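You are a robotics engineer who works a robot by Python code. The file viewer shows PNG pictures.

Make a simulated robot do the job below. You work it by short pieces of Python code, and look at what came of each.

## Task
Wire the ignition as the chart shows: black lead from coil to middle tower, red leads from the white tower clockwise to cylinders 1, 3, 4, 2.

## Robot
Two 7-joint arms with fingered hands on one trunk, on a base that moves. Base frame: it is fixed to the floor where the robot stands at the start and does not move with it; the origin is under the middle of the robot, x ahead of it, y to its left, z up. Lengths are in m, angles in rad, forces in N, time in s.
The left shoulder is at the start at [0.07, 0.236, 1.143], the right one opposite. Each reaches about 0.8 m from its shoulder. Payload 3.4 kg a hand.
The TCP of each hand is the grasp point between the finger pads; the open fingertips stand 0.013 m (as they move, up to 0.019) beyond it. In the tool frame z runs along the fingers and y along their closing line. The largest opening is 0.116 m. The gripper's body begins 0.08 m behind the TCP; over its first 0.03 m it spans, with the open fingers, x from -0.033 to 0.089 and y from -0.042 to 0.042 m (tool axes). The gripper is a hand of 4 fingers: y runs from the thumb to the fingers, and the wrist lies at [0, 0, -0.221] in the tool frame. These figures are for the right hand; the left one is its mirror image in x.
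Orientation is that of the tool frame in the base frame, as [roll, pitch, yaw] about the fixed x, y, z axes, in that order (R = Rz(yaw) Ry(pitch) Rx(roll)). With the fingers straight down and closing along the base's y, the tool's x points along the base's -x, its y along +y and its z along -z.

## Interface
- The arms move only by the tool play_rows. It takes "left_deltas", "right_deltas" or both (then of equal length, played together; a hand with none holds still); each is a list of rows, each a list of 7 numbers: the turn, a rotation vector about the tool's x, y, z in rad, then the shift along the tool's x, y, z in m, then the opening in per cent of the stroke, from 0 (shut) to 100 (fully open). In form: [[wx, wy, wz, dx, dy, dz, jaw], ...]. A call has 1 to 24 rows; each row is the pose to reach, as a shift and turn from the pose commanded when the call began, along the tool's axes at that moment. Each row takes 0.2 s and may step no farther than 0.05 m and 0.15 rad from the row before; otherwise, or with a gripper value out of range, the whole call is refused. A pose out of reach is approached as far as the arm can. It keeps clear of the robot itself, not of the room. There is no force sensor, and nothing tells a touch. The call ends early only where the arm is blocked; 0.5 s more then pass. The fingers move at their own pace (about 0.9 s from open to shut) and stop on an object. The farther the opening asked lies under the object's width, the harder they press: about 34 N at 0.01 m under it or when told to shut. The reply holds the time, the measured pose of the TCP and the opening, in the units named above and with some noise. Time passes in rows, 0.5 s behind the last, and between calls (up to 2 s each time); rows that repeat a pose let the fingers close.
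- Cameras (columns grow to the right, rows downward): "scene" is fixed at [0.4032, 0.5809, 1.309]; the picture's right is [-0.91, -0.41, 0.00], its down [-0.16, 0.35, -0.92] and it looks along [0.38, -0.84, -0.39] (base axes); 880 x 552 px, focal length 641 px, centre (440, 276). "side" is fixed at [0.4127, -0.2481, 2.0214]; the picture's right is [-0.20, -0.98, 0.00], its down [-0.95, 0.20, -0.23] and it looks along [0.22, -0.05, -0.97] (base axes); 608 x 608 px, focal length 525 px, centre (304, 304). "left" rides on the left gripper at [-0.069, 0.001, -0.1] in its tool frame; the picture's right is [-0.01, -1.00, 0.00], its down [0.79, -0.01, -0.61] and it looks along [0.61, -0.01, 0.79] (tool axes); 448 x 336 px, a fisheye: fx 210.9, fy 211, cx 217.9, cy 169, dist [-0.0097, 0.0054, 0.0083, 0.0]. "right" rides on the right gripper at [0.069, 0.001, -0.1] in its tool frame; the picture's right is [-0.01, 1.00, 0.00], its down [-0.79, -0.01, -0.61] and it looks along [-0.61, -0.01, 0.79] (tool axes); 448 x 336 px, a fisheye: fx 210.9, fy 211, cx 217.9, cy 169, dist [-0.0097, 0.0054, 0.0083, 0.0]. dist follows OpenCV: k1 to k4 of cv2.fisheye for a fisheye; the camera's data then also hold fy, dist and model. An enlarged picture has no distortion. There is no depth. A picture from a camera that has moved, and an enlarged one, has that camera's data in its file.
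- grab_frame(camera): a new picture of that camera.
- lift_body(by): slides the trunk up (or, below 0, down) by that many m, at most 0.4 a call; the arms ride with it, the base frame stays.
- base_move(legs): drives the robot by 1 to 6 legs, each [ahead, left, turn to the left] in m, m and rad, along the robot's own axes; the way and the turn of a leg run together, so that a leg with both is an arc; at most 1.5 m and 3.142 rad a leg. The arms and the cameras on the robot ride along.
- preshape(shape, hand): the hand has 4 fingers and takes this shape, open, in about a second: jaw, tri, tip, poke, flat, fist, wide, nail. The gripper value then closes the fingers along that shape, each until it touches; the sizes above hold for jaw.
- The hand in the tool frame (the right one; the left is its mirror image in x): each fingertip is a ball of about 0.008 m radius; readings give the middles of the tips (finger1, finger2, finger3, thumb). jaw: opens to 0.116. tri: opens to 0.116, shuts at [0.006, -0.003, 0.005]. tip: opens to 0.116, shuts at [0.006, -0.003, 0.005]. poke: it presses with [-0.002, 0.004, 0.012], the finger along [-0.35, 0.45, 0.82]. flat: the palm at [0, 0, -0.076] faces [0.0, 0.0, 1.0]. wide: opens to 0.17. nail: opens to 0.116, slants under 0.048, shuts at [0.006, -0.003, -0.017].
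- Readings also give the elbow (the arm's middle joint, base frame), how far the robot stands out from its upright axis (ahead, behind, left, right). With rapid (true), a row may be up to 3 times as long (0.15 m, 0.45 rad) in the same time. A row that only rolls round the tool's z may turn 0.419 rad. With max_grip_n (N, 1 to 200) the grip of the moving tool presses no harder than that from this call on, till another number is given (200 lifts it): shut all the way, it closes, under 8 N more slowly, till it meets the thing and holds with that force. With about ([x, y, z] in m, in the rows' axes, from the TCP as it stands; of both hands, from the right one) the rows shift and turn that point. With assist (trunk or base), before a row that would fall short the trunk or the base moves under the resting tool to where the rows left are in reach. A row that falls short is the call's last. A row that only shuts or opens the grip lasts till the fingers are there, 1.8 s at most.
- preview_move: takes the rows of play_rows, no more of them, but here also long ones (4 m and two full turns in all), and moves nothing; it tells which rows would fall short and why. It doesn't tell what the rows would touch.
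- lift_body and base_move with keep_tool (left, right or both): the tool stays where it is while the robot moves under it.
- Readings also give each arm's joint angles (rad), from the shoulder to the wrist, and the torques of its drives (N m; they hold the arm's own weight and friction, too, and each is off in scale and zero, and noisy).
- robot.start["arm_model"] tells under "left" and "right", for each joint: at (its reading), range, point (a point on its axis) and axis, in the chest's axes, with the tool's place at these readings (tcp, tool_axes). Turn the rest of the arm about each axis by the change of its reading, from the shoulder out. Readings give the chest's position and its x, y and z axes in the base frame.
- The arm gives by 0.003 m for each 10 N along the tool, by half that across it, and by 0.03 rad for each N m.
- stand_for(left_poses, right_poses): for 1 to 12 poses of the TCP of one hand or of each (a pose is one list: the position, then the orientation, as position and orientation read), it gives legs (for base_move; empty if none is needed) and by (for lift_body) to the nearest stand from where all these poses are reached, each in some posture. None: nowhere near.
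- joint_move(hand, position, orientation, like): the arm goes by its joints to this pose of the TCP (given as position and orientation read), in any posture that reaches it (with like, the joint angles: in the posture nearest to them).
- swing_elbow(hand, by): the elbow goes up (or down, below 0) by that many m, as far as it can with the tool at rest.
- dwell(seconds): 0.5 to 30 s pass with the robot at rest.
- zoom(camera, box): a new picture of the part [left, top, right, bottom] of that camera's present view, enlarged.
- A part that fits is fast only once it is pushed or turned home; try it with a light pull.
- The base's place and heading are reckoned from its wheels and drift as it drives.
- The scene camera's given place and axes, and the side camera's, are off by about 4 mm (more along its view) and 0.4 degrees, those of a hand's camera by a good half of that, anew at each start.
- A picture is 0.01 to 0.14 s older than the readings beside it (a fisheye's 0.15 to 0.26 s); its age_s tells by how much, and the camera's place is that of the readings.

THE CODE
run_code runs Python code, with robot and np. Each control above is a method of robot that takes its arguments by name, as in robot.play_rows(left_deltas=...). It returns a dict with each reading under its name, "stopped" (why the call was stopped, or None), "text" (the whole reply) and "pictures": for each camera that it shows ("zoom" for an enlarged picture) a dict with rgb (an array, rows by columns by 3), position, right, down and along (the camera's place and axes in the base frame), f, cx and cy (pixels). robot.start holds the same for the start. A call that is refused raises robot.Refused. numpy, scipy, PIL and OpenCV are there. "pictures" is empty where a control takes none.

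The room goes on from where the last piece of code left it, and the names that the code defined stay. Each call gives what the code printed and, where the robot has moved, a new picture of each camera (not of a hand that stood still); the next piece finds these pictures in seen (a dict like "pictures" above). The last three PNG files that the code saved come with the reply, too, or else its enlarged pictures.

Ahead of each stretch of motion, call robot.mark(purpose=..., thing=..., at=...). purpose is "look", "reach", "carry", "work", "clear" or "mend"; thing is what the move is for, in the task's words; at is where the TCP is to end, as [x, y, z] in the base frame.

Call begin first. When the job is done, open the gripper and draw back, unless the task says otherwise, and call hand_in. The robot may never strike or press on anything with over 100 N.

Request:
begin()

```text
The code runs in /workdir/runs/start0.
time: 0.0
left_position: [0.491, -0.054, 1.1144]
left_orientation: [3.139, 0.001, -3.141]
left_finger_gap: 0.1158
left_shape: jaw
left_fingertips: [[-0.0187, 0.0655, 0.005], [0.0189, 0.0669, 0.0048], [0.0191, -0.0659, 0.005], [-0.0189, -0.0655, 0.0051]]
left_joint angles: [1.876, -0.091, -1.339, 0.918, -1.443, 1.913, -0.504]
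left_joint torques: [13.55, 1.26, 4.66, -0.57, -0.11, -0.14, -0.06]
left_elbow: [0.3279, 0.1852, 1.2324]
right_position: [0.2944, -0.3716, 1.1777]
right_orientation: [3.14, -0.002, 3.142]
right_finger_gap: 0.1161
right_shape: jaw
right_fingertips: [[0.0191, 0.0663, 0.0041], [-0.0194, 0.0662, 0.0053], [-0.0195, -0.0656, 0.0052], [0.0191, -0.0662, 0.0052]]
right_joint angles: [0.489, 2.115, 0.113, 1.981, -0.831, 1.899, 1.998]
right_joint torques: [3.34, 5.71, 5.7, -2.72, 0.02, 0.09, 0.04]
right_elbow: [0.0264, -0.4675, 1.2839]
trunk travel left (down, up): [-0.65, 0.29]
robot x, y, heading: [-0.0006, -0.0046, -0.002]
stands out: [0.586, 0.263, 0.291, 0.546]
chest position: [0.0026, -0.002, 1.1434]
chest axes: [[1.0, 0.0, -0.0021], [0.0, 1.0, 0.0017], [0.0021, -0.0017, 1.0]]
at 0 s; pictures: scene, right, left, side
```

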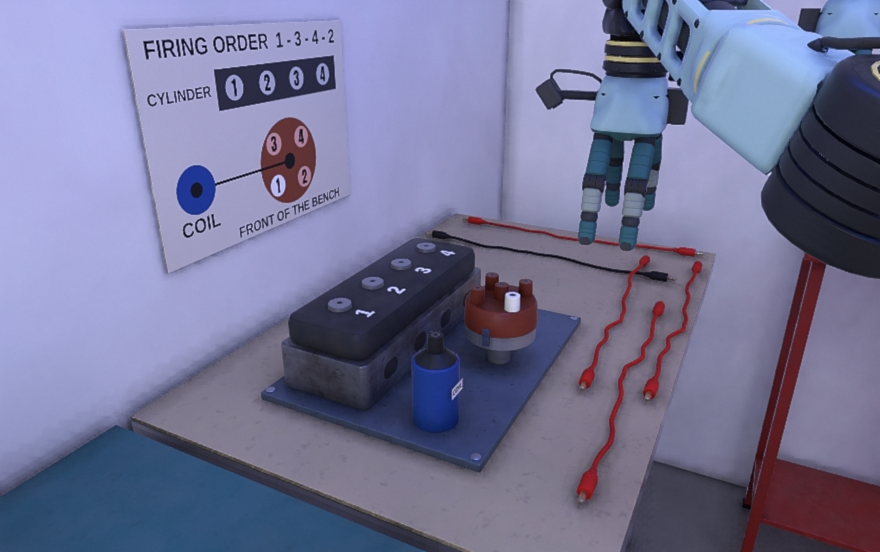

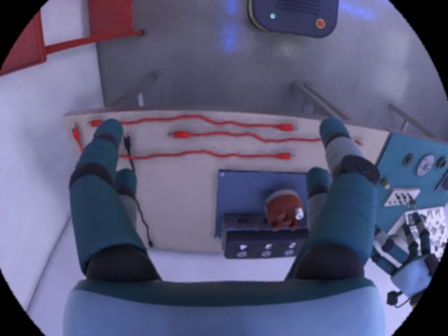

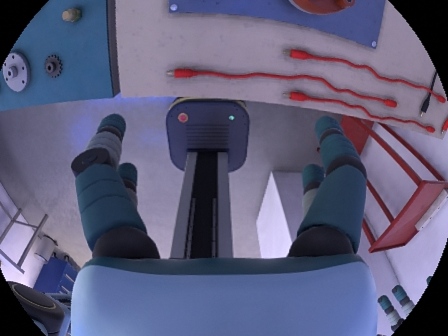

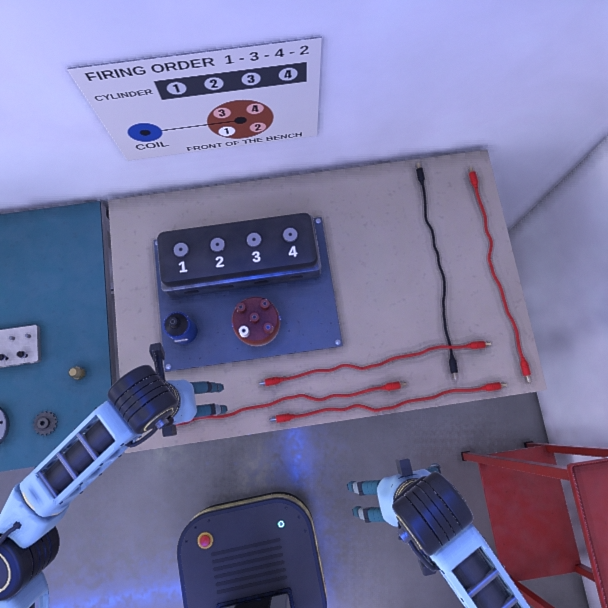

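```python
import json, os
from PIL import Image
s=robot.start
print(s.keys())
print(s['arm_model'])
for k,p in s['pictures'].items():
    print(k,{a:(b if a!='rgb' else b.shape) for a,b in p.items()})
print(s['text'])
def save(p,name):
    Image.fromarray(p['rgb']).save(name)
Z={}
def zoom(cam,box,name):
    r=robot.zoom(camera=cam,box=box)
    p=r['pictures']['zoom']
    Z[name]=p
    save(p,name+'.png')
    return p
p=zoom('side',[140,200,350,380],'z1')
print({a:(b if a!='rgb' else b.shape) for a,b in p.items()})
p=zoom('scene',[390,250,570,440],'z2')
p=zoom('scene',[540,220,740,420],'z3')
```

```text
dict_keys(['stopped', 'text', 'time', 'left_position', 'left_orientation', 'left_finger_gap', 'left_shape', 'left_fingertips', 'left_joint angles', 'left_joint torques', 'left_elbow', 'right_position', 'right_orientation', 'right_finger_gap', 'right_shape', 'right_fingertips', 'right_joint angles', 'right_joint torques', 'right_elbow', 'trunk travel left (down, up)', 'robot x, y, heading', 'stands out', 'chest position', 'chest axes', 'pictures', 'arm_model'])
{'left': {'at': [1.87675, -0.09006, -1.33797, 0.91787, -1.44321, 1.91236, -0.50492], 'range': [[-1.15192, 2.96706], [-0.40143, 2.56563], [-2.56563, 2.56563], [0.03491, 2.51327], [-2.86234, 2.86234], [-2.00713, 2.00713], [-3.00197, 3.00197]], 'point': [[0.0676, 0.1711, 0.0], [0.0676, 0.238, -0.0002], [0.1454, 0.2306, 0.0246], [0.3227, 0.1857, 0.0881], [0.3912, 0.1206, 0.1244], [0.485, -0.0494, 0.1943], [0.4852, -0.0496, 0.1393]], 'axis': [[0.0, -1.0, 0.0017], [-0.3033, 0.0016, 0.9529], [-0.949, 0.0894, -0.3022], [0.2753, -0.2314, -0.9331], [-0.4547, 0.8238, -0.3385], [0.8752, 0.4838, 0.0018], [-0.0034, 0.0023, 1.0]], 'slides': [False, False, False, False, False, False, False], 'tcp': [0.4858, -0.05, -0.0271], 'tool_axes':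 [[-1.0, -0.0001, -0.0034], [-0.0001, 1.0, -0.0023], [0.0034, -0.0023, -1.0]]}, 'right': {'at': [0.48817, 2.11516, 0.11292, 1.98043, -0.8306, 1.89962, 1.99927], 'range': [[-1.15192, 2.96706], [-0.40143, 2.56563], [-2.56563, 2.56563], [0.03491, 2.51327], [-2.86234, 2.86234], [-2.00713, 2.00713], [-3.00197, 3.00197]], 'point': [[0.0676, -0.1673, 0.0005], [0.0676, -0.2342, 0.0006], [0.0476, -0.3043, 0.0382], [0.0247, -0.4663, 0.1418], [0.1113, -0.4497, 0.1917], [0.2886, -0.3683, 0.2587], [0.2888, -0.3684, 0.2037]], 'axis': [[0.0, -1.0, 0.0017], [-0.8822, -0.0008, -0.4709], [-0.2439, -0.8547, 0.4583], [-0.4997, 0.5157, 0.696], [0.8595, 0.3947, 0.3246], [-0.4162, 0.9092, -0.0035], [0.0032, -0.0024, -1.0]], 'slides': [False, False, False, False, False, False, False], 'tcp': [0.2893, -0.3688, 0.0373], 'tool_axes': [[-1.0, -0.0009, -0.0032], [-0.0009, 1.0, -0.0024], [0.0032, -0.0024, -1.0]]}}
scene {'position': array([0.4032, 0.5809, 1.309 ]), 'right': array([-0.9135, -0.4069,  0.    ]), 'down': array([-0.1575,  0.3536, -0.9221]), 'along': array([ 0.3752, -0.8423, -0.3871]), 'f': 641.3, 'cx': 440.0, 'cy': 276.0, 'age_s': 0.106, 'rgb': (552, 880, 3)}
right {'position': array([ 0.224 , -0.3716,  1.2775]), 'right': array([0.0091, 1.    , 0.0012]), 'down': array([ 0.7955, -0.008 ,  0.6059]), 'along': array([ 0.6059, -0.0045, -0.7955]), 'f': 210.9, 'cx': 217.9, 'cy': 169.0, 'fy': 211.0, 'dist': array([-0.0097,  0.0054,  0.0083,  0.    ]), 'model': 'fisheye', 'age_s': 0.207, 'rgb': (336, 448, 3)}
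left {'position': array([ 0.5599, -0.0541,  1.2142]), 'right': array([ 1.14e-02, -1.00e+00, -5.00e-04]), 'down': array([-0.7944, -0.0094,  0.6072]), 'along': array([-0.6072, -0.0065, -0.7945]), 'f': 210.9, 'cx': 217.9, 'cy': 169.0, 'fy': 211.0, 'dist': array([-0.0097,  0.0054,  0.0083,  0.    ]), 'model': 'fisheye', 'age_s': 0.219, 'rgb': (336, 448, 3)}
side {'position': array([ 0.4127, -0.2481,  2.0214]), 'right': array([-0.2015, -0.9795,  0.    ]), 'down': array([-0.9534,  0.1961, -0.2294]), 'along': array([ 0.2247, -0.0462, -0.9733]), 'f': 525.3, 'cx': 304.0, 'cy': 304.0, 'age_s': 0.088, 'rgb': (608, 608, 3)}
time: 0.0
left_position: [0.491, -0.054, 1.1144]
left_orientation: [3.139, 0.001, -3.141]
left_finger_gap: 0.1158
left_shape: jaw
left_fingertips: [[-0.0187, 0.0655, 0.005], [0.0189, 0.0669, 0.0048], [0.0191, -0.0659, 0.005], [-0.0189, -0.0655, 0.0051]]
left_joint angles: [1.876, -0.091, -1.339, 0.918, -1.443, 1.913, -0.504]
left_joint torques: [13.55, 1.26, 4.66, -0.57, -0.11, -0.14, -0.06]
left_elbow: [0.3279, 0.1852, 1.2324]
right_position: [0.2944, -0.3716, 1.1777]
right_orientation: [3.14, -0.002, 3.142]
right_finger_gap: 0.1161
right_shape: jaw
right_fingertips: [[0.0191, 0.0663, 0.0041], [-0.0194, 0.0662, 0.0053], [-0.0195, -0.0656, 0.0052], [0.0191, -0.0662, 0.0052]]
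right_joint angles: [0.489, 2.115, 0.113, 1.981, -0.831, 1.899, 1.998]
right_joint torques: [3.34, 5.71, 5.7, -2.72, 0.02, 0.09, 0.04]
right_elbow: [0.0264, -0.4675, 1.2839]
trunk travel left (down, up): [-0.65, 0.29]
robot x, y, heading: [-0.0006, -0.0046, -0.002]
stands out: [0.586, 0.263, 0.291, 0.546]
chest position: [0.0026, -0.002, 1.1434]
chest axes: [[1.0, 0.0, -0.0021], [0.0, 1.0, 0.0017], [0.0021, -0.0017, 1.0]]
{'position': array([ 0.4127, -0.2481,  2.0214]), 'right': array([-0.2015, -0.9795,  0.    ]), 'down': array([-0.9534,  0.1961, -0.2294]), 'along': array([ 0.2247, -0.0462, -0.9733]), 'f': 1520.9, 'cx': 474.8, 'cy': 344.5, 'age_s': 0.088, 'rgb': (608, 608, 3)}
at 0 s; pictures: z1.png, z2.png, z3.png
```

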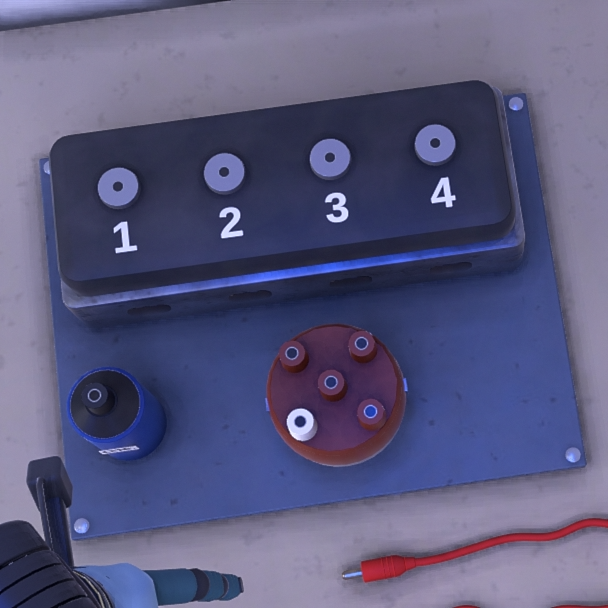

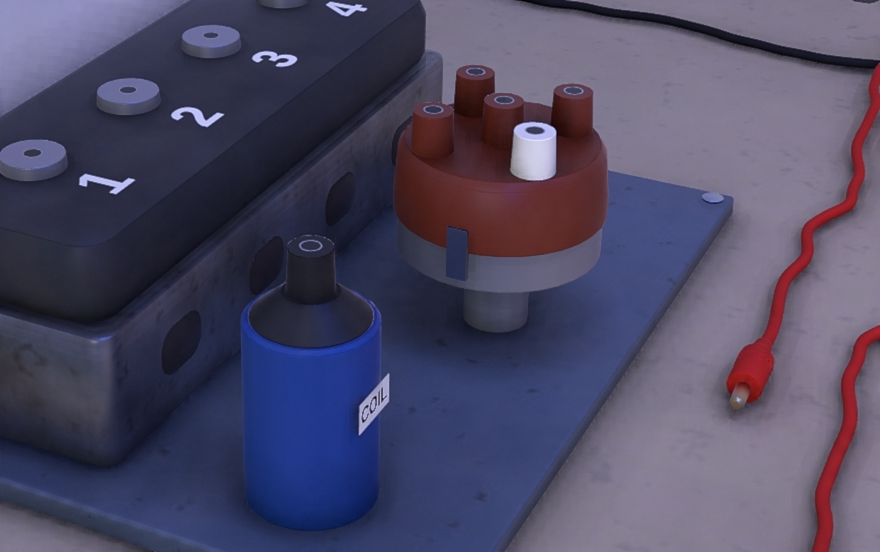

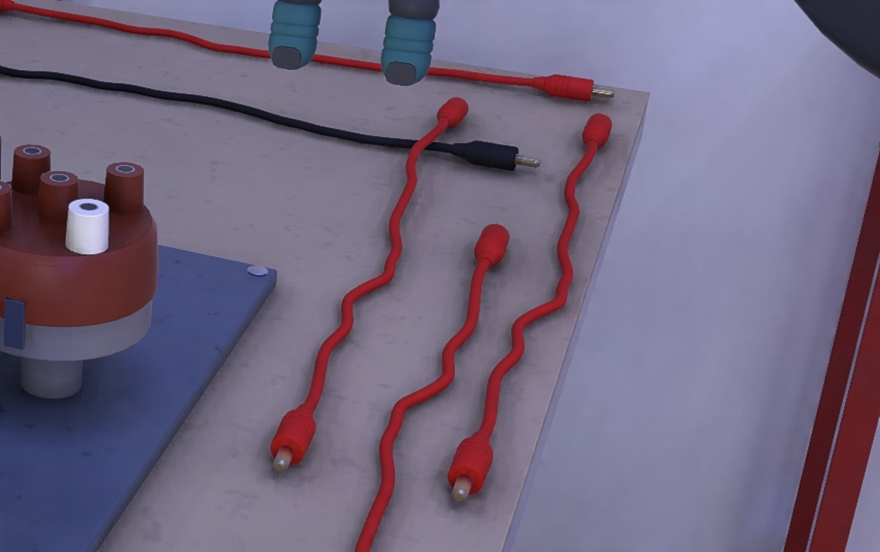

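```python
p=zoom('side',[210,280,310,380],'s_dist')
p=zoom('side',[60,30,330,170],'s_chart')
p=zoom('scene',[430,255,576,347],'c_dist')
```

```text
at 0 s; pictures: s_dist.png, s_chart.png, c_dist.png
```

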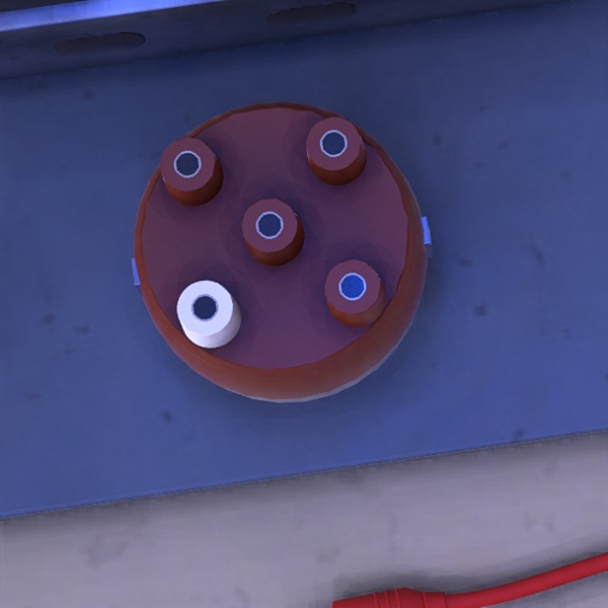

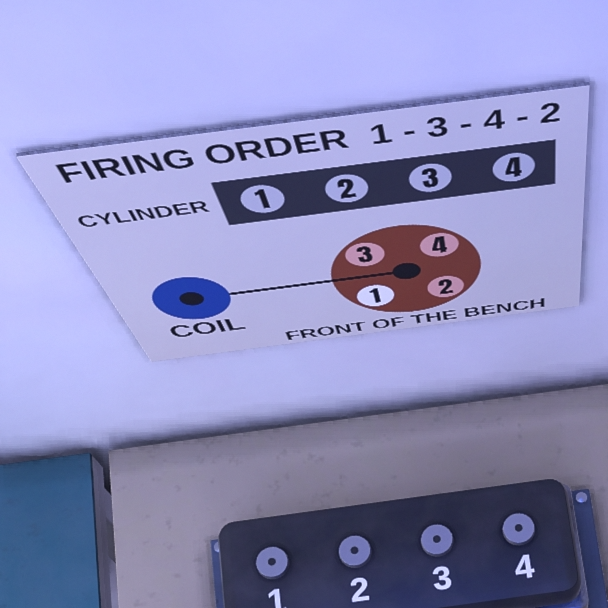

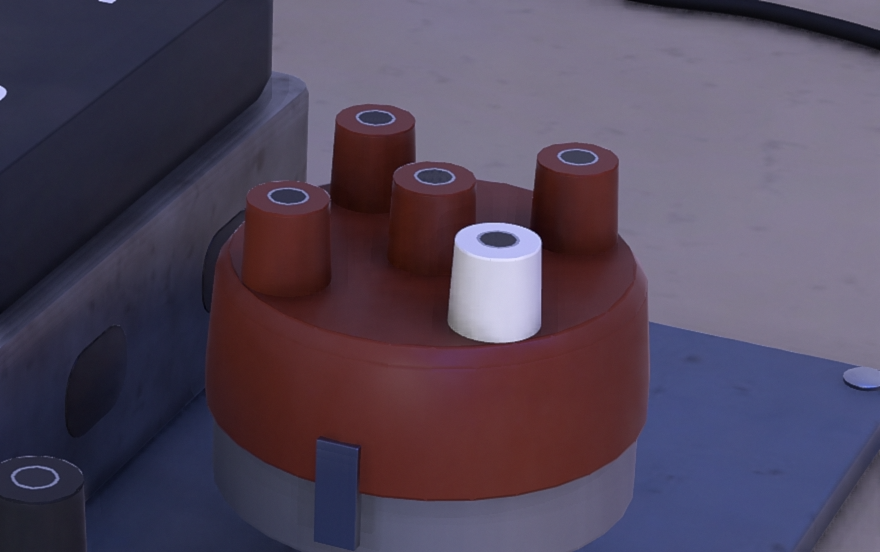

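```python
p=zoom('side',[440,320,540,420],'s_p1')
p=zoom('side',[400,140,500,240],'s_p2')
p=zoom('side',[240,350,340,450],'s_p3')
```

```text
at 0 s; pictures: s_p1.png, s_p2.png, s_p3.png
```

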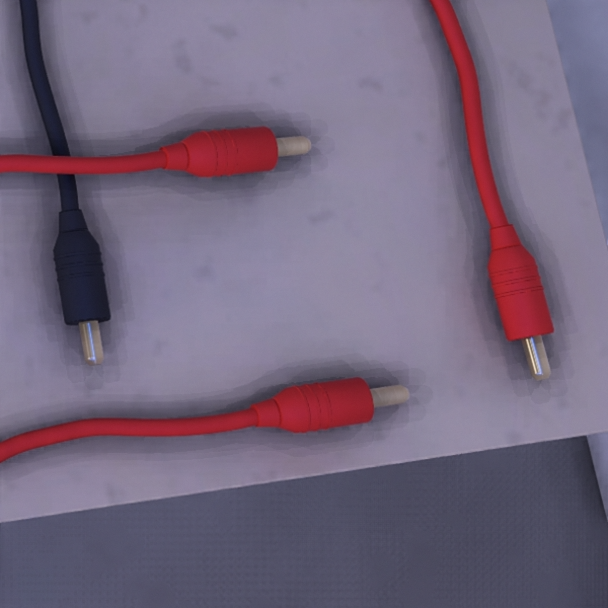

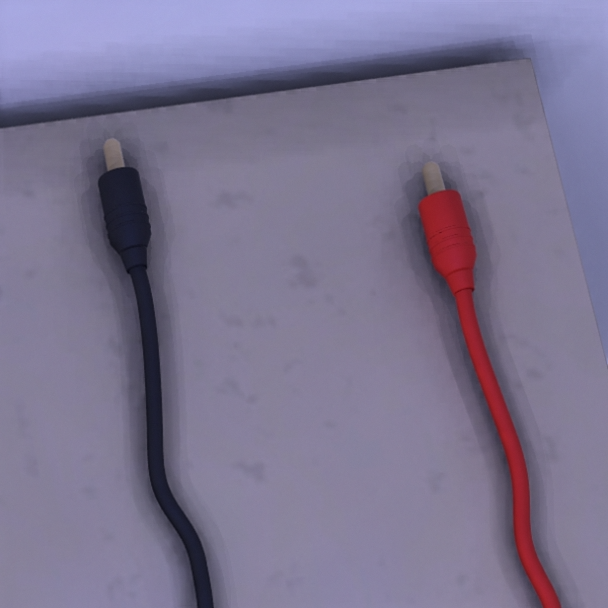

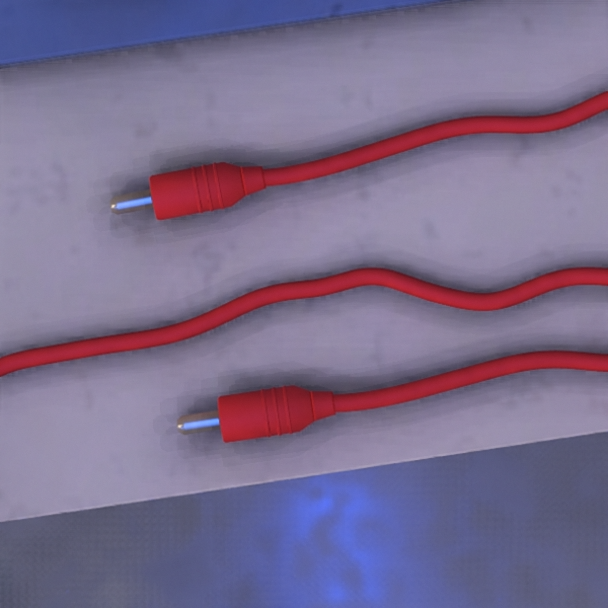

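```python
import cv2
from scipy.spatial.transform import Rotation as Rot
from scipy.optimize import least_squares
np.set_printoptions(precision=4,suppress=True,linewidth=150)
def ray(p,u,v):
    fy=p.get('fy',p['f'])
    x=(u-p['cx'])/p['f']; y=(v-p['cy'])/fy
    if p.get('model')=='fisheye':
        td=np.hypot(x,y); k=p['dist']; t=td
        for _ in range(20):
            t=td/(1+k[0]*t**2+k[1]*t**4+k[2]*t**6+k[3]*t**8)
        d=np.array([x/td*np.sin(t),y/td*np.sin(t),np.cos(t)]) if td>0 else np.array([0,0,1.])
    else: d=np.array([x,y,1.])
    w=d[0]*np.array(p['right'])+d[1]*np.array(p['down'])+d[2]*np.array(p['along'])
    return np.array(p['position']),w/np.linalg.norm(w)
def proj(p,X):
    X=np.asarray(X,float); d=X-np.array(p['position'])
    x=d@np.array(p['right']);y=d@np.array(p['down']);z=d@np.array(p['along'])
    fy=p.get('fy',p['f'])
    if p.get('model')=='fisheye':
        r=np.hypot(x,y);t=np.arctan2(r,z);k=p['dist']
        td=t*(1+k[0]*t**2+k[1]*t**4+k[2]*t**6+k[3]*t**8)
        return np.stack([p['cx']+p['f']*td*x/r,p['cy']+fy*td*y/r],-1)
    return np.stack([p['cx']+p['f']*x/z,p['cy']+fy*y/z],-1)
def tri(obs):
    A=np.zeros((3,3));b=np.zeros(3);rs=[ray(*o) for o in obs]
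    for o,d in rs:
        M=np.eye(3)-np.outer(d,d);A+=M;b+=M@o
    X=np.linalg.solve(A,b)
    return X,[round(float(np.linalg.norm(np.cross(X-o,d))),4) for o,d in rs]
def onz(p,u,v,z):
    o,d=ray(p,u,v);return o+d*(z-o[2])/d[2]
for n,a,b in [('W',(204.5,307),(498,239)),('T3',(187.5,163.5),(288,196)),('T4',(333.5,143),(375.5,118)),('T2',(352.5,286.5),(578,156.5)),('M',(269.5,225),(434,176.5))]:
    print(n,tri([(Z['s_dist'],*a),(Z['c_dist'],*b)]))
p=zoom('scene',[310,230,456,322],'c_cyl')
p=zoom('side',[160,200,260,300],'s_cyl12')
p=zoom('side',[220,195,320,295],'s_cyl34')
```

```text
W (array([ 0.6294, -0.1655,  0.9568]), [0.0008, 0.0008])
T3 (array([ 0.6799, -0.1685,  0.9568]), [0.001, 0.001])
T4 (array([ 0.6769, -0.2187,  0.9573]), [0.0011, 0.0011])
T2 (array([ 0.6263, -0.2159,  0.9574]), [0.001, 0.001])
M (array([ 0.6531, -0.1921,  0.957 ]), [0.0011, 0.0011])
at 0 s; pictures: c_cyl.png, s_cyl12.png, s_cyl34.png
```

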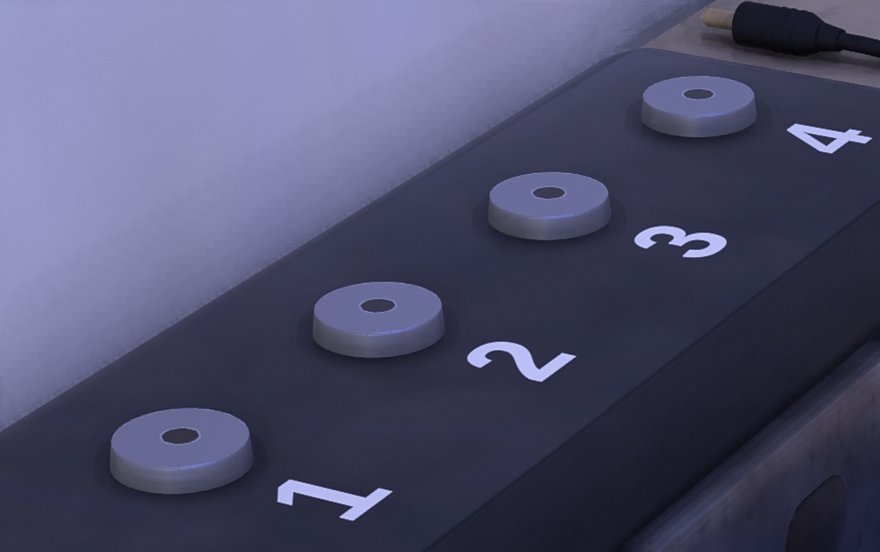

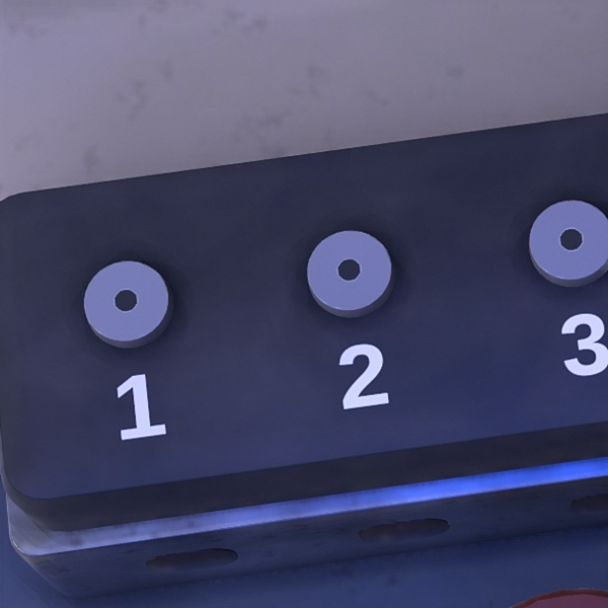

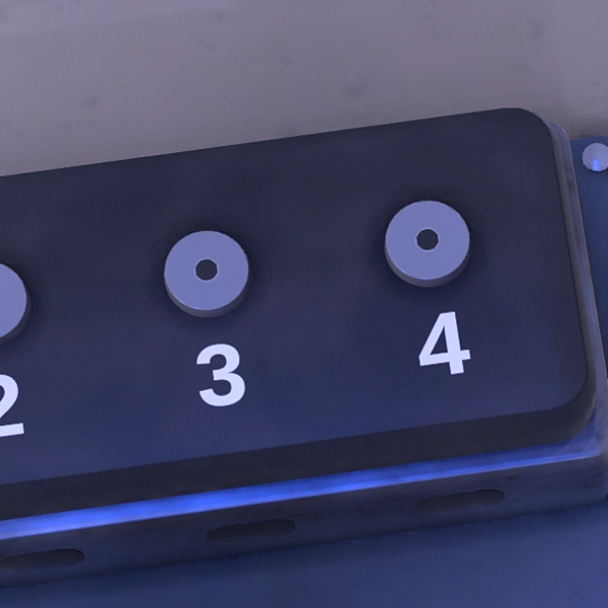

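```python
p=zoom('side',[140,285,240,385],'s_coil')
p=zoom('scene',[370,310,516,402],'c_coil')
p=zoom('scene',[590,230,736,322],'c_p1')
```

```text
at 0 s; pictures: s_coil.png, c_coil.png, c_p1.png
```

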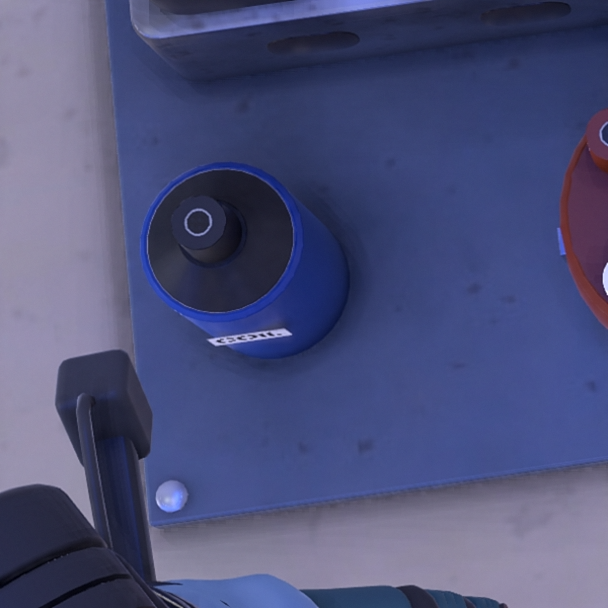

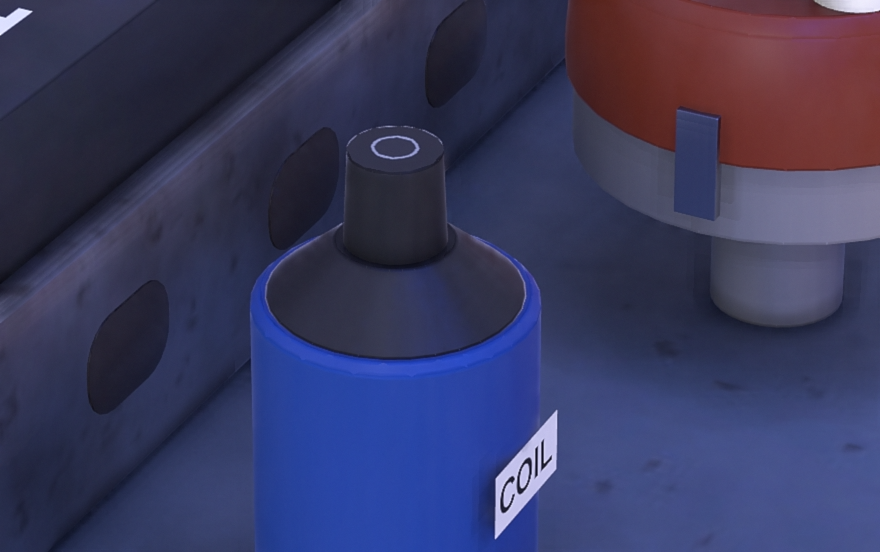

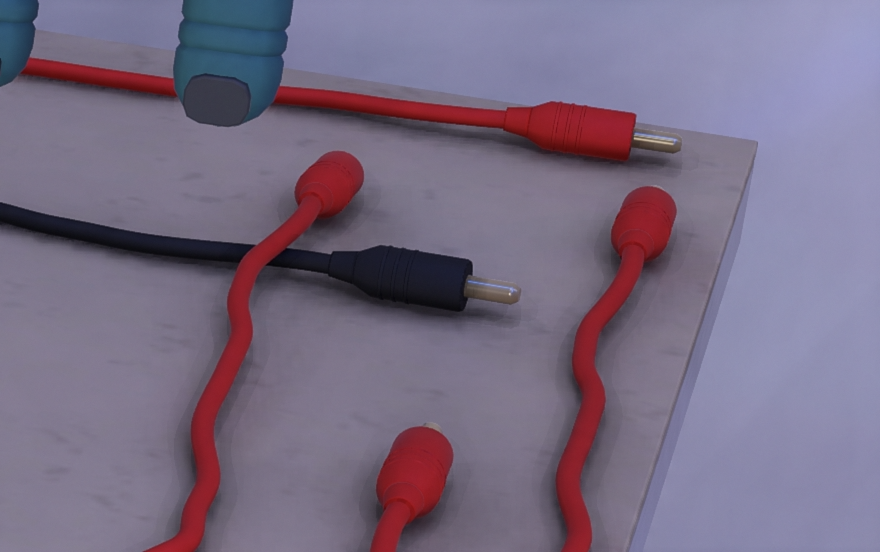

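```python
p=zoom('scene',[400,190,546,282],'c_p2')
p=zoom('scene',[545,340,691,432],'c_p3')
p=zoom('scene',[510,440,656,532],'c_p4')
```

```text
at 0 s; pictures: c_p2.png, c_p3.png, c_p4.png
```

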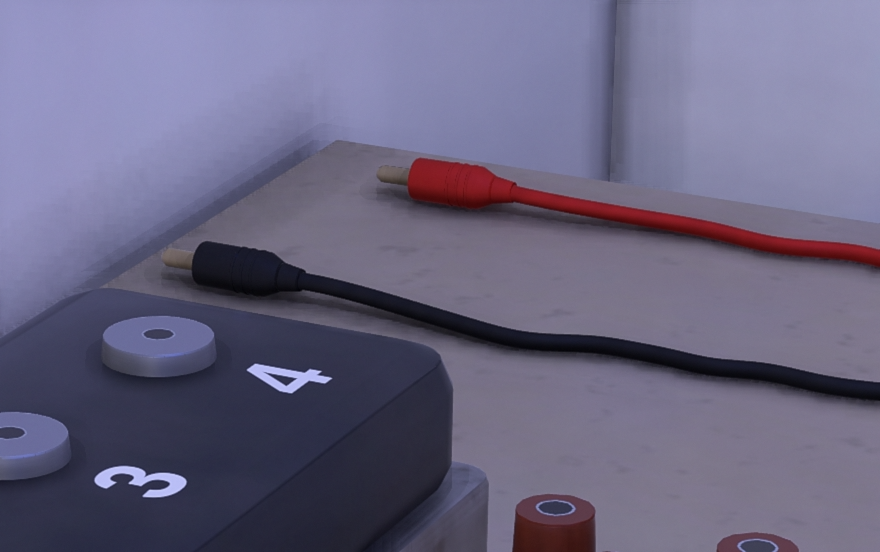

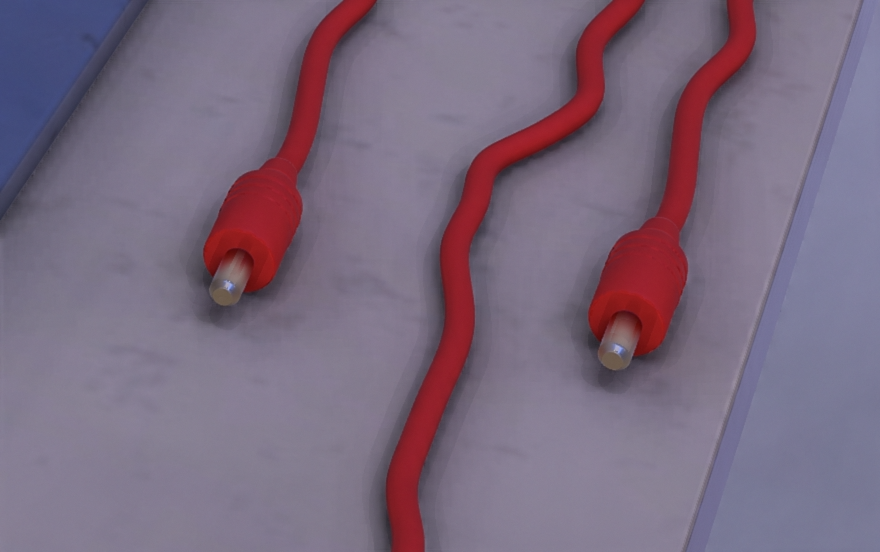

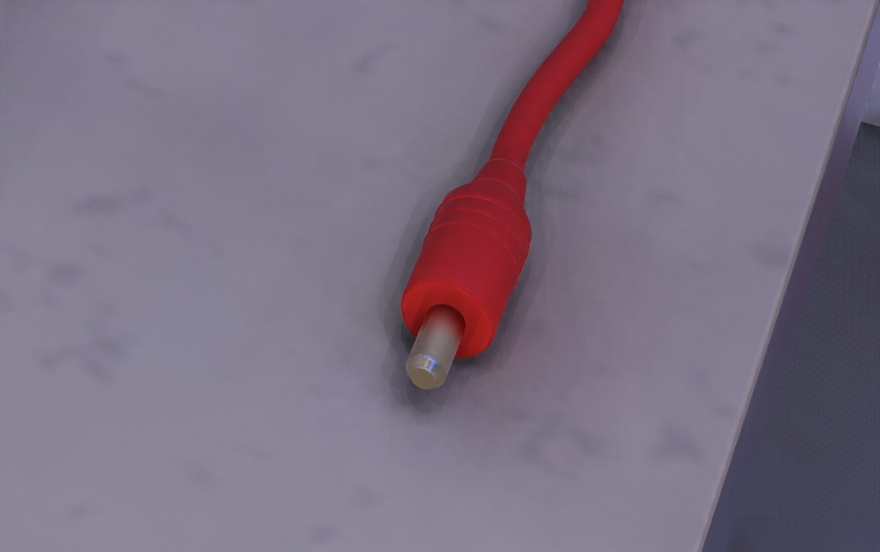

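```python
obs={
'W':[('s_dist',204.5,307),('c_dist',498,239)],
'T3':[('s_dist',187.5,163.5),('c_dist',288,196)],
'T4':[('s_dist',333.5,143),('c_dist',375.5,118)],
'T2':[('s_dist',352.5,286.5),('c_dist',578,156.5)],
'M':[('s_dist',269.5,225),('c_dist',434,176.5)],
'C1':[('s_cyl12',126,300),('c_cyl',180.5,435.5)],
'C2':[('s_cyl12',349,269.5),('c_cyl',378,305)],
'C3':[('s_cyl34',206.5,269.5),('c_cyl',549,192)],
'C4':[('s_cyl34',427.5,239),('c_cyl',698.5,94)],
'COIL':[('s_coil',198,221.5),('c_coil',395,147)],
'Kn_tip':[('s_p1',95,364),('c_p1',521,294.5)],
'Kn_back':[('s_p1',70,210),('c_p1',330,264)],
'Dn_tip':[('s_p1',543,379),('c_p1',682,143)],
'Dn_back':[('s_p1',501,227),('c_p1',505,119)],
'Kf_tip':[('s_p2',111,138),('c_p2',161,256)],
'Kf_back':[('s_p2',137,270),('c_p2',302,280)],
'Df_tip':[('s_p2',430,162),('c_p2',376,173)],
'Df_back':[('s_p2',464,291),('c_p2',515,192)],
'Al_tip':[('s_p3',110,206),('c_p3',224,296)],
'Cl_tip':[('s_p3',177,425),('c_p3',614,360)],
'corner_nr':[('side',545,391),('c_p1',757,141)],
'corner_fr':[('s_p2',529,58),('c_p2',338,140)],
}
Z['side']=s['pictures']['side'];Z['scene']=s['pictures']['scene']
P={}
for n,o in obs.items():
    X,e=tri([(Z[a],u,v) for a,u,v in o]);P[n]=X;print(n,X,e)
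p=zoom('scene',[555,160,701,252],'c_lh')
p=zoom('side',[140,340,240,440],'s_lh')
p=zoom('side',[335,440,455,560],'s_rh')
```

```text
W [ 0.6294 -0.1655  0.9568] [0.0008, 0.0008]
T3 [ 0.6799 -0.1685  0.9568] [0.001, 0.001]
T4 [ 0.6769 -0.2187  0.9573] [0.0011, 0.0011]
T2 [ 0.6263 -0.2159  0.9574] [0.001, 0.001]
M [ 0.6531 -0.1921  0.957 ] [0.0011, 0.0011]
C1 [ 0.8329 -0.0633  0.9501] [0.0014, 0.0014]
C2 [ 0.8281 -0.1424  0.951 ] [0.0015, 0.0015]
C3 [ 0.8233 -0.2216  0.9519] [0.0017, 0.0017]
C4 [ 0.8186 -0.3005  0.9525] [0.0018, 0.0018]
COIL [ 0.678  -0.0247  0.9554] [0.0007, 0.0007]
Kn_tip [ 0.4472 -0.6003  0.8421] [0.0008, 0.0008]
Kn_back [ 0.5046 -0.607   0.84  ] [0.0013, 0.0013]
Dn_tip [ 0.4093 -0.7593  0.843 ] [0.0012, 0.0012]
Dn_back [ 0.4664 -0.7609  0.8424] [0.0016, 0.0016]
Kf_tip [ 0.9819 -0.6513  0.8417] [0.0031, 0.0031]
Kf_back [ 0.9231 -0.6469  0.8421] [0.0029, 0.0029]
Df_tip [ 0.9453 -0.7746  0.8429] [0.0034, 0.0034]
Df_back [ 0.8868 -0.7722  0.8438] [0.0025, 0.0025]
Al_tip [ 0.5275 -0.1667  0.8363] [0.0004, 0.0004]
Cl_tip [ 0.4449 -0.1762  0.8361] [0.0001, 0.0001]
corner_nr [ 0.3848 -0.7907  0.8365] [0.0022, 0.0022]
corner_fr [ 0.9851 -0.8302  0.8359] [0.0031, 0.0031]
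at 0 s; pictures: c_lh.png, s_lh.png, s_rh.png
```

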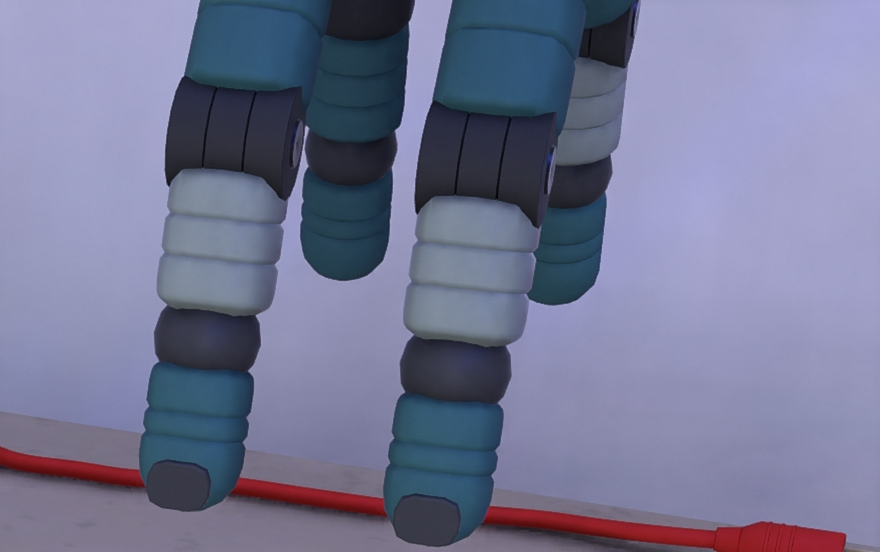

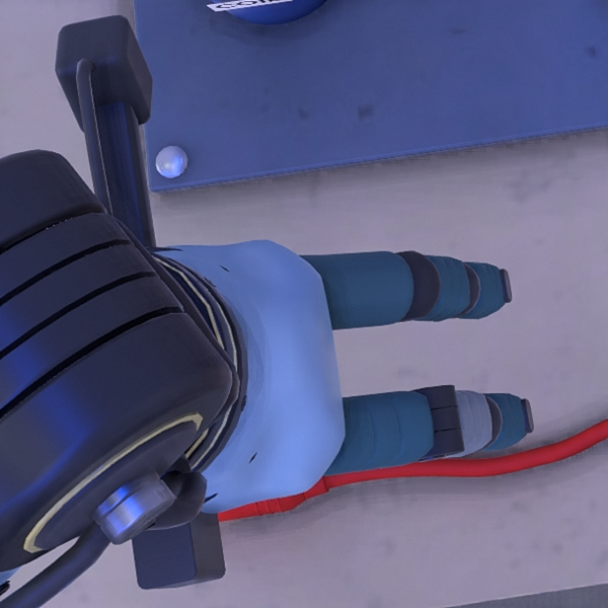

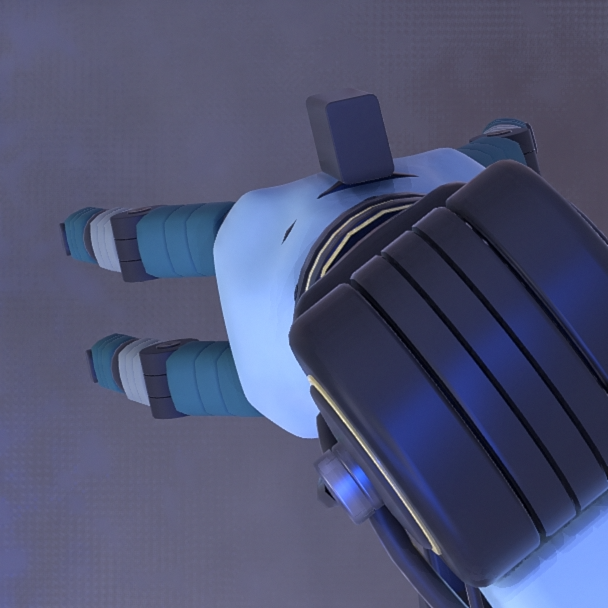

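```python
import time
p=zoom('right',[110,20,340,192],'r_floor')
print({a:(b if a!='rgb' else b.shape) for a,b in p.items()})
p=zoom('left',[110,40,340,212],'l_floor')
p=zoom('side',[150,380,608,608],'s_floor')
```

```text
{'position': array([ 0.224 , -0.3716,  1.2775]), 'right': array([0.0091, 1.    , 0.0012]), 'down': array([ 0.7955, -0.008 ,  0.6059]), 'along': array([ 0.6059, -0.0045, -0.7955]), 'f': 295.0, 'cx': 205.9, 'cy': 353.0, 'age_s': 0.207, 'rgb': (448, 448, 3)}
at 0 s; pictures: r_floor.png, l_floor.png, s_floor.png
```

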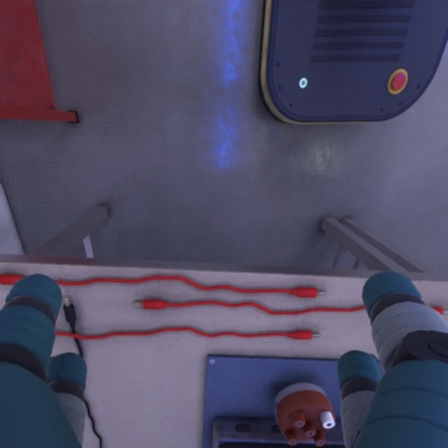

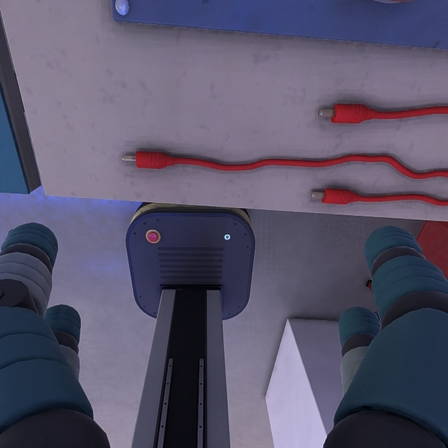

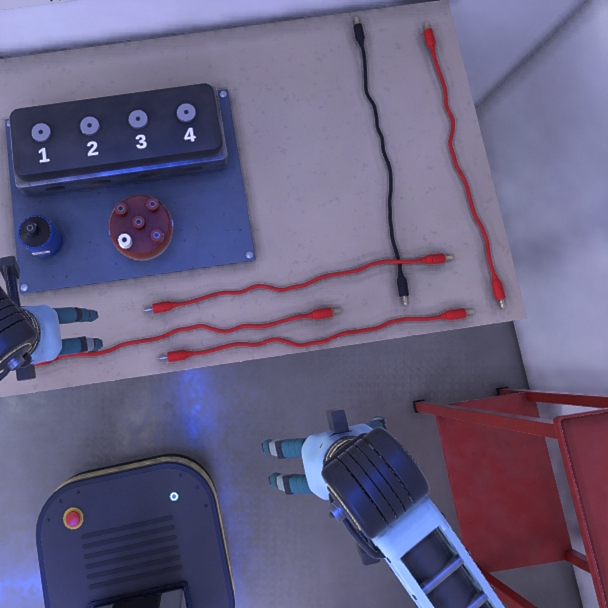

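```python
print('legs',onz(Z['r_floor'],103,210,0),onz(Z['r_floor'],328,222,0))
print('shelf foot',onz(Z['r_floor'],76,117,0),onz(Z['s_floor'],417,405,0),onz(Z['s_floor'],500,392,0))
print('wall floor',onz(Z['s_floor'],518,330,0),onz(Z['s_floor'],535,388,0))
print('base btn',tri([(Z['r_floor'],398,80),(Z['s_floor'],73,518),(Z['l_floor'],153,236)]))
print('base led',tri([(Z['r_floor'],303,83),(Z['s_floor'],174,496),(Z['l_floor'],227,237)]))
for z in (0.1,0.2,0.25):
    print(z,onz(Z['s_floor'],130,459,z),onz(Z['s_floor'],228,540,z),onz(Z['s_floor'],38,560,z),onz(Z['s_floor'],140,593,z))
print('white box',[onz(Z['l_floor'],288,320,z) for z in (0,0.4,0.8)],onz(Z['l_floor'],266,385,0))
print('table',[onz(Z['side'],*uv,0.83) for uv in [(108,200),(487,149),(545,391),(125,449)]])
print('plate',[onz(Z['z1'],*uv,0.84) for uv in [(72,540),(587,466),(524,94),(40,158)]])
print('cover',[onz(Z['z1'],*uv,0.944) for uv in [(62,290),(512,226),(495,80),(48,138)]])
print('chart',tri([(Z['side'],68,68),(Z['scene'],124,29)]),tri([(Z['side'],322,38),(Z['scene'],342,19)]),tri([(Z['side'],127,160),(Z['scene'],169,271)]))
print('shelf top',onz(Z['s_floor'],558,418,0.8),onz(Z['s_floor'],558,418,0.9),onz(Z['s_floor'],558,418,1.0))
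p=zoom('side',[440,400,608,608],'s_shelf')
p=zoom('scene',[640,150,880,552],'c_shelf')
p=zoom('left',[230,120,448,336],'l_shelf')
```

```text
legs [ 0.4785 -0.7813  0.    ] [0.5318 0.1242 0.    ]
shelf foot [ 0.1896 -0.8089  0.    ] [ 0.1968 -0.8091  0.    ] [ 0.1838 -1.0462  0.    ]
wall floor [ 0.3377 -1.1474  0.    ] [ 0.1744 -1.1456  0.    ]
base btn (array([0.1353, 0.1232, 0.2422]), [0.0074, 0.0043, 0.0079])
base led (array([ 0.1376, -0.1209,  0.2478]), [0.0051, 0.0032, 0.0064])
0.1 [ 0.2275 -0.012   0.1   ] [-0.0145 -0.2215  0.1   ] [0.0366 0.2586 0.1   ] [-0.0899  0.0198  0.1   ]
0.2 [ 0.2371 -0.0243  0.2   ] [ 0.0077 -0.2228  0.2   ] [0.0562 0.2323 0.2   ] [-0.0637  0.0059  0.2   ]
0.25 [ 0.2419 -0.0304  0.25  ] [ 0.0188 -0.2235  0.25  ] [0.066  0.2191 0.25  ] [-0.0506 -0.0011  0.25  ]
white box [array([-0.3963, -0.4686,  0.    ]), array([-0.0813, -0.332 ,  0.4   ]), array([ 0.2337, -0.1955,  0.8   ])] [-0.8847 -0.422   0.    ]
table [array([1.0401, 0.112 , 0.83  ]), array([ 0.9861, -0.8339,  0.83  ]), array([ 0.3825, -0.7937,  0.83  ]), array([0.4474, 0.1446, 0.83  ])]
plate [array([0.5959, 0.0328, 0.84  ]), array([ 0.572 , -0.3706,  0.84  ]), array([ 0.8865, -0.3872,  0.84  ]), array([0.9117, 0.0141, 0.84  ])]
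cover [array([ 0.7627, -0.0107,  0.944 ]), array([ 0.7443, -0.3444,  0.944 ]), array([ 0.8604, -0.3558,  0.944 ]), array([ 0.8823, -0.0171,  0.944 ])]
chart (array([1.046 , 0.0134, 1.2839]), [0.003, 0.003]) (array([ 1.0151, -0.4001,  1.2888]), [0.0031, 0.0031]) (array([1.043 , 0.0141, 0.9886]), [0.0018, 0.0018])
shelf top [ 0.2143 -0.8132  0.8   ] [ 0.2305 -0.7669  0.9   ] [ 0.2468 -0.7207  1.    ]
at 0 s; pictures: s_shelf.png, c_shelf.png, l_shelf.png
```

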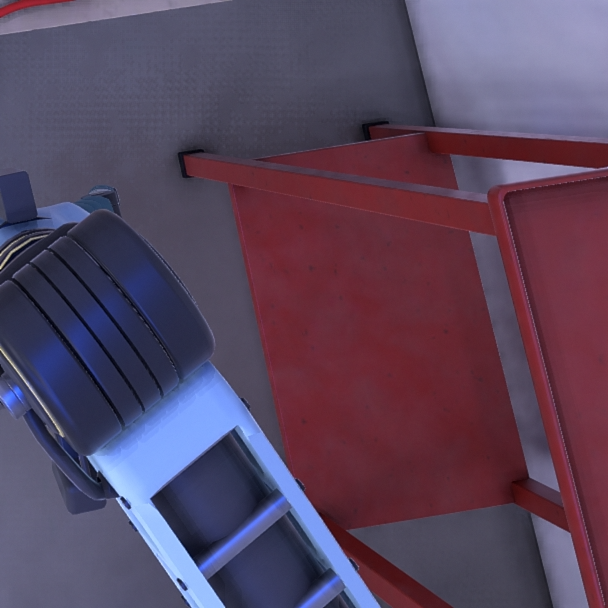

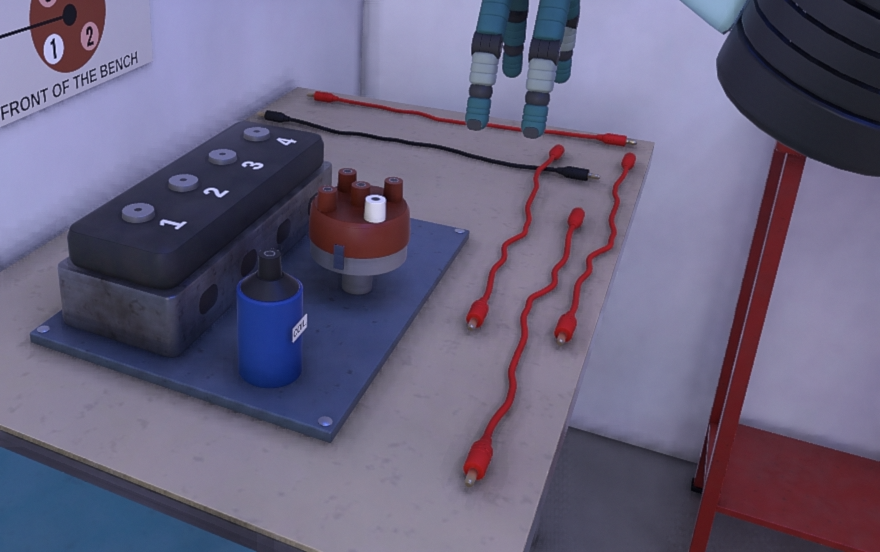

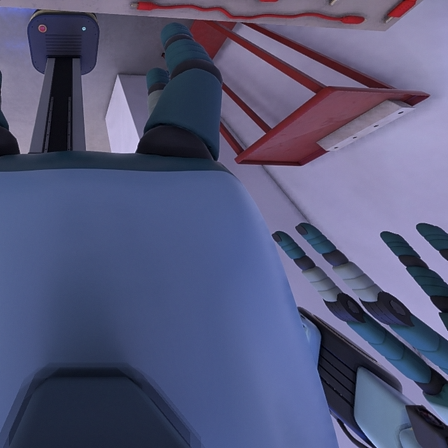

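```python
AM=s['arm_model']
def rv(v): return Rot.from_rotvec(v).as_matrix()
def rpy(o): return Rot.from_euler('xyz',o).as_matrix()
def torpy(R): return Rot.from_matrix(R).as_euler('xyz')
def _rod(a,t):
    K=np.array([[0,-a[2],a[1]],[a[2],0,-a[0]],[-a[1],a[0],0]]);return np.eye(3)+np.sin(t)*K+(1-np.cos(t))*K@K
_A={h:dict(at=np.array(AM[h]['at']),pt=np.array(AM[h]['point']),ax=np.array(AM[h]['axis'])/np.linalg.norm(AM[h]['axis'],axis=1)[:,None],tcp=np.array(AM[h]['tcp']),R=np.array(AM[h]['tool_axes']).T,rg=np.array(AM[h]['range'])) for h in AM}
def fk(h,q):
    m=_A[h];R=np.eye(3);t=np.zeros(3);pts=[];axs=[]
    for i in range(7):
        pts.append(R@m['pt'][i]+t);axs.append(R@m['ax'][i])
        Ri=_rod(m['ax'][i],q[i]-m['at'][i]);t=t+R@(m['pt'][i]-Ri@m['pt'][i]);R=R@Ri
    return R@m['tcp']+t,R@m['R'],np.array(pts),np.array(axs)
def ik(h,p,R,q0,it=60,center=0.0):
    q=np.array(q0,float);rg=_A[h]['rg'];mid=rg.mean(1);half=(rg[:,1]-rg[:,0])/2
    for k in range(it):
        pp,RR,pts,axs=fk(h,q)
        e=np.r_[p-pp,0.3*Rot.from_matrix(R@RR.T).as_rotvec()]
        J=np.vstack([np.cross(axs,pp-pts).T,0.3*axs.T])
        if np.linalg.norm(e)<2e-4 and (center==0 or k>12): break
        Ji=J.T@np.linalg.inv(J@J.T+1e-4*np.eye(6))
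        dq=Ji@e
        if center and k<it-8:
            g=-((q-mid)/half)**7/half
            dq+=center*(np.eye(7)-Ji@J)@g
        n=np.abs(dq).max()
        if n>0.3:dq*=0.3/n
        q=np.clip(q+dq,rg[:,0]+0.01,rg[:,1]-0.01)
    pp,RR,pts,axs=fk(h,q)
    return q,np.linalg.norm(np.r_[p-pp,0.3*Rot.from_matrix(R@RR.T).as_rotvec()]),pts
for h in AM:
    print(fk(h,np.zeros(7))[2],fk(h,np.zeros(7))[3],fk(h,np.zeros(7))[0],fk(h,np.zeros(7))[1])
p=zoom('side',[340,345,440,445],'s_p4')
p=zoom('left',[155,50,225,102],'l_Bl')
p=zoom('right',[60,95,160,195],'r_fing')
```

```text
[[ 0.0676  0.1711  0.    ]
 [ 0.0675  0.238  -0.0001]
 [ 0.0677  0.2378 -0.0821]
 [ 0.0968  0.2375 -0.2735]
 [ 0.0683  0.2373 -0.3706]
 [ 0.0687  0.237  -0.577 ]
 [ 0.0688  0.2369 -0.632 ]] [[ 0.     -1.      0.0017]
 [ 1.     -0.      0.0022]
 [-0.0022  0.0017  1.    ]
 [ 0.     -1.      0.0017]
 [-0.0022  0.0017  1.    ]
 [ 0.0001 -1.      0.0017]
 [-0.0023  0.0017  1.    ]] [ 0.0691  0.2366 -0.7984] [[-0.0001  1.      0.0023]
 [ 1.      0.0001 -0.0017]
 [-0.0017  0.0023 -1.    ]]
[[ 0.0676 -0.1673  0.0005]
 [ 0.0676 -0.2342  0.0006]
 [ 0.0678 -0.2343 -0.0814]
 [ 0.0968 -0.2347 -0.2729]
 [ 0.0684 -0.2348 -0.3701]
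 [ 0.0688 -0.2351 -0.5764]
 [ 0.0688 -0.2352 -0.6314]] [[ 0.     -1.      0.0017]
 [-1.     -0.     -0.0021]
 [ 0.0021 -0.0017 -1.    ]
 [ 0.     -1.      0.0016]
 [ 0.0021 -0.0016 -1.    ]
 [ 0.     -1.      0.0016]
 [ 0.0019 -0.0016 -1.    ]] [ 0.0692 -0.2355 -0.7978] [[-0.0001  1.      0.0019]
 [ 1.      0.0001 -0.0016]
 [-0.0016  0.0019 -1.    ]]
at 0 s; pictures: s_p4.png, l_Bl.png, r_fing.png
```

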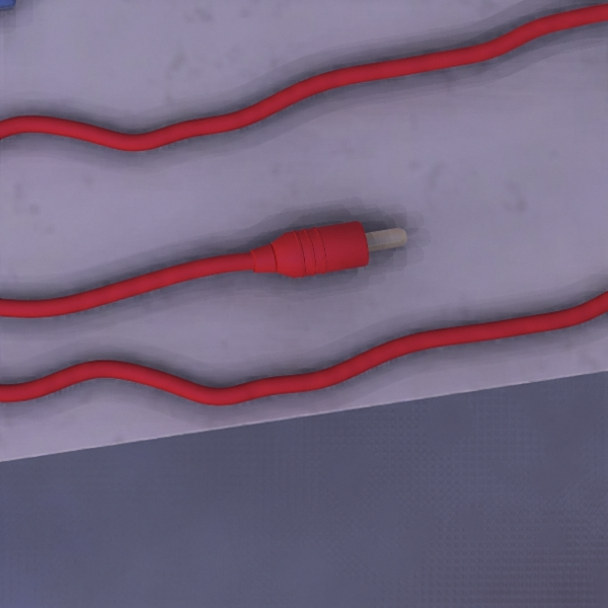

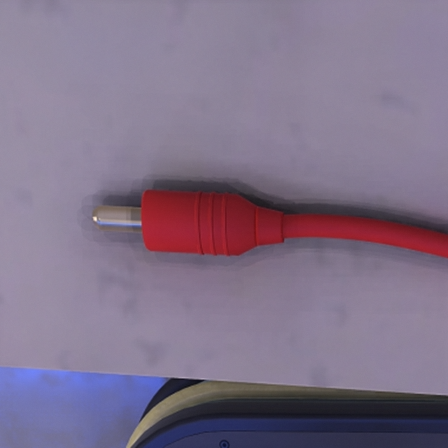

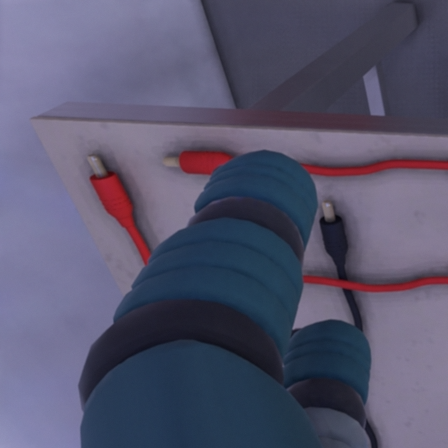

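```python
p=zoom('right',[255,185,315,245],'r_dist')
p=zoom('right',[225,215,305,275],'r_cyl')
p=zoom('right',[195,140,295,200],'r_pl')
```

```text
at 0 s; pictures: r_dist.png, r_cyl.png, r_pl.png
```

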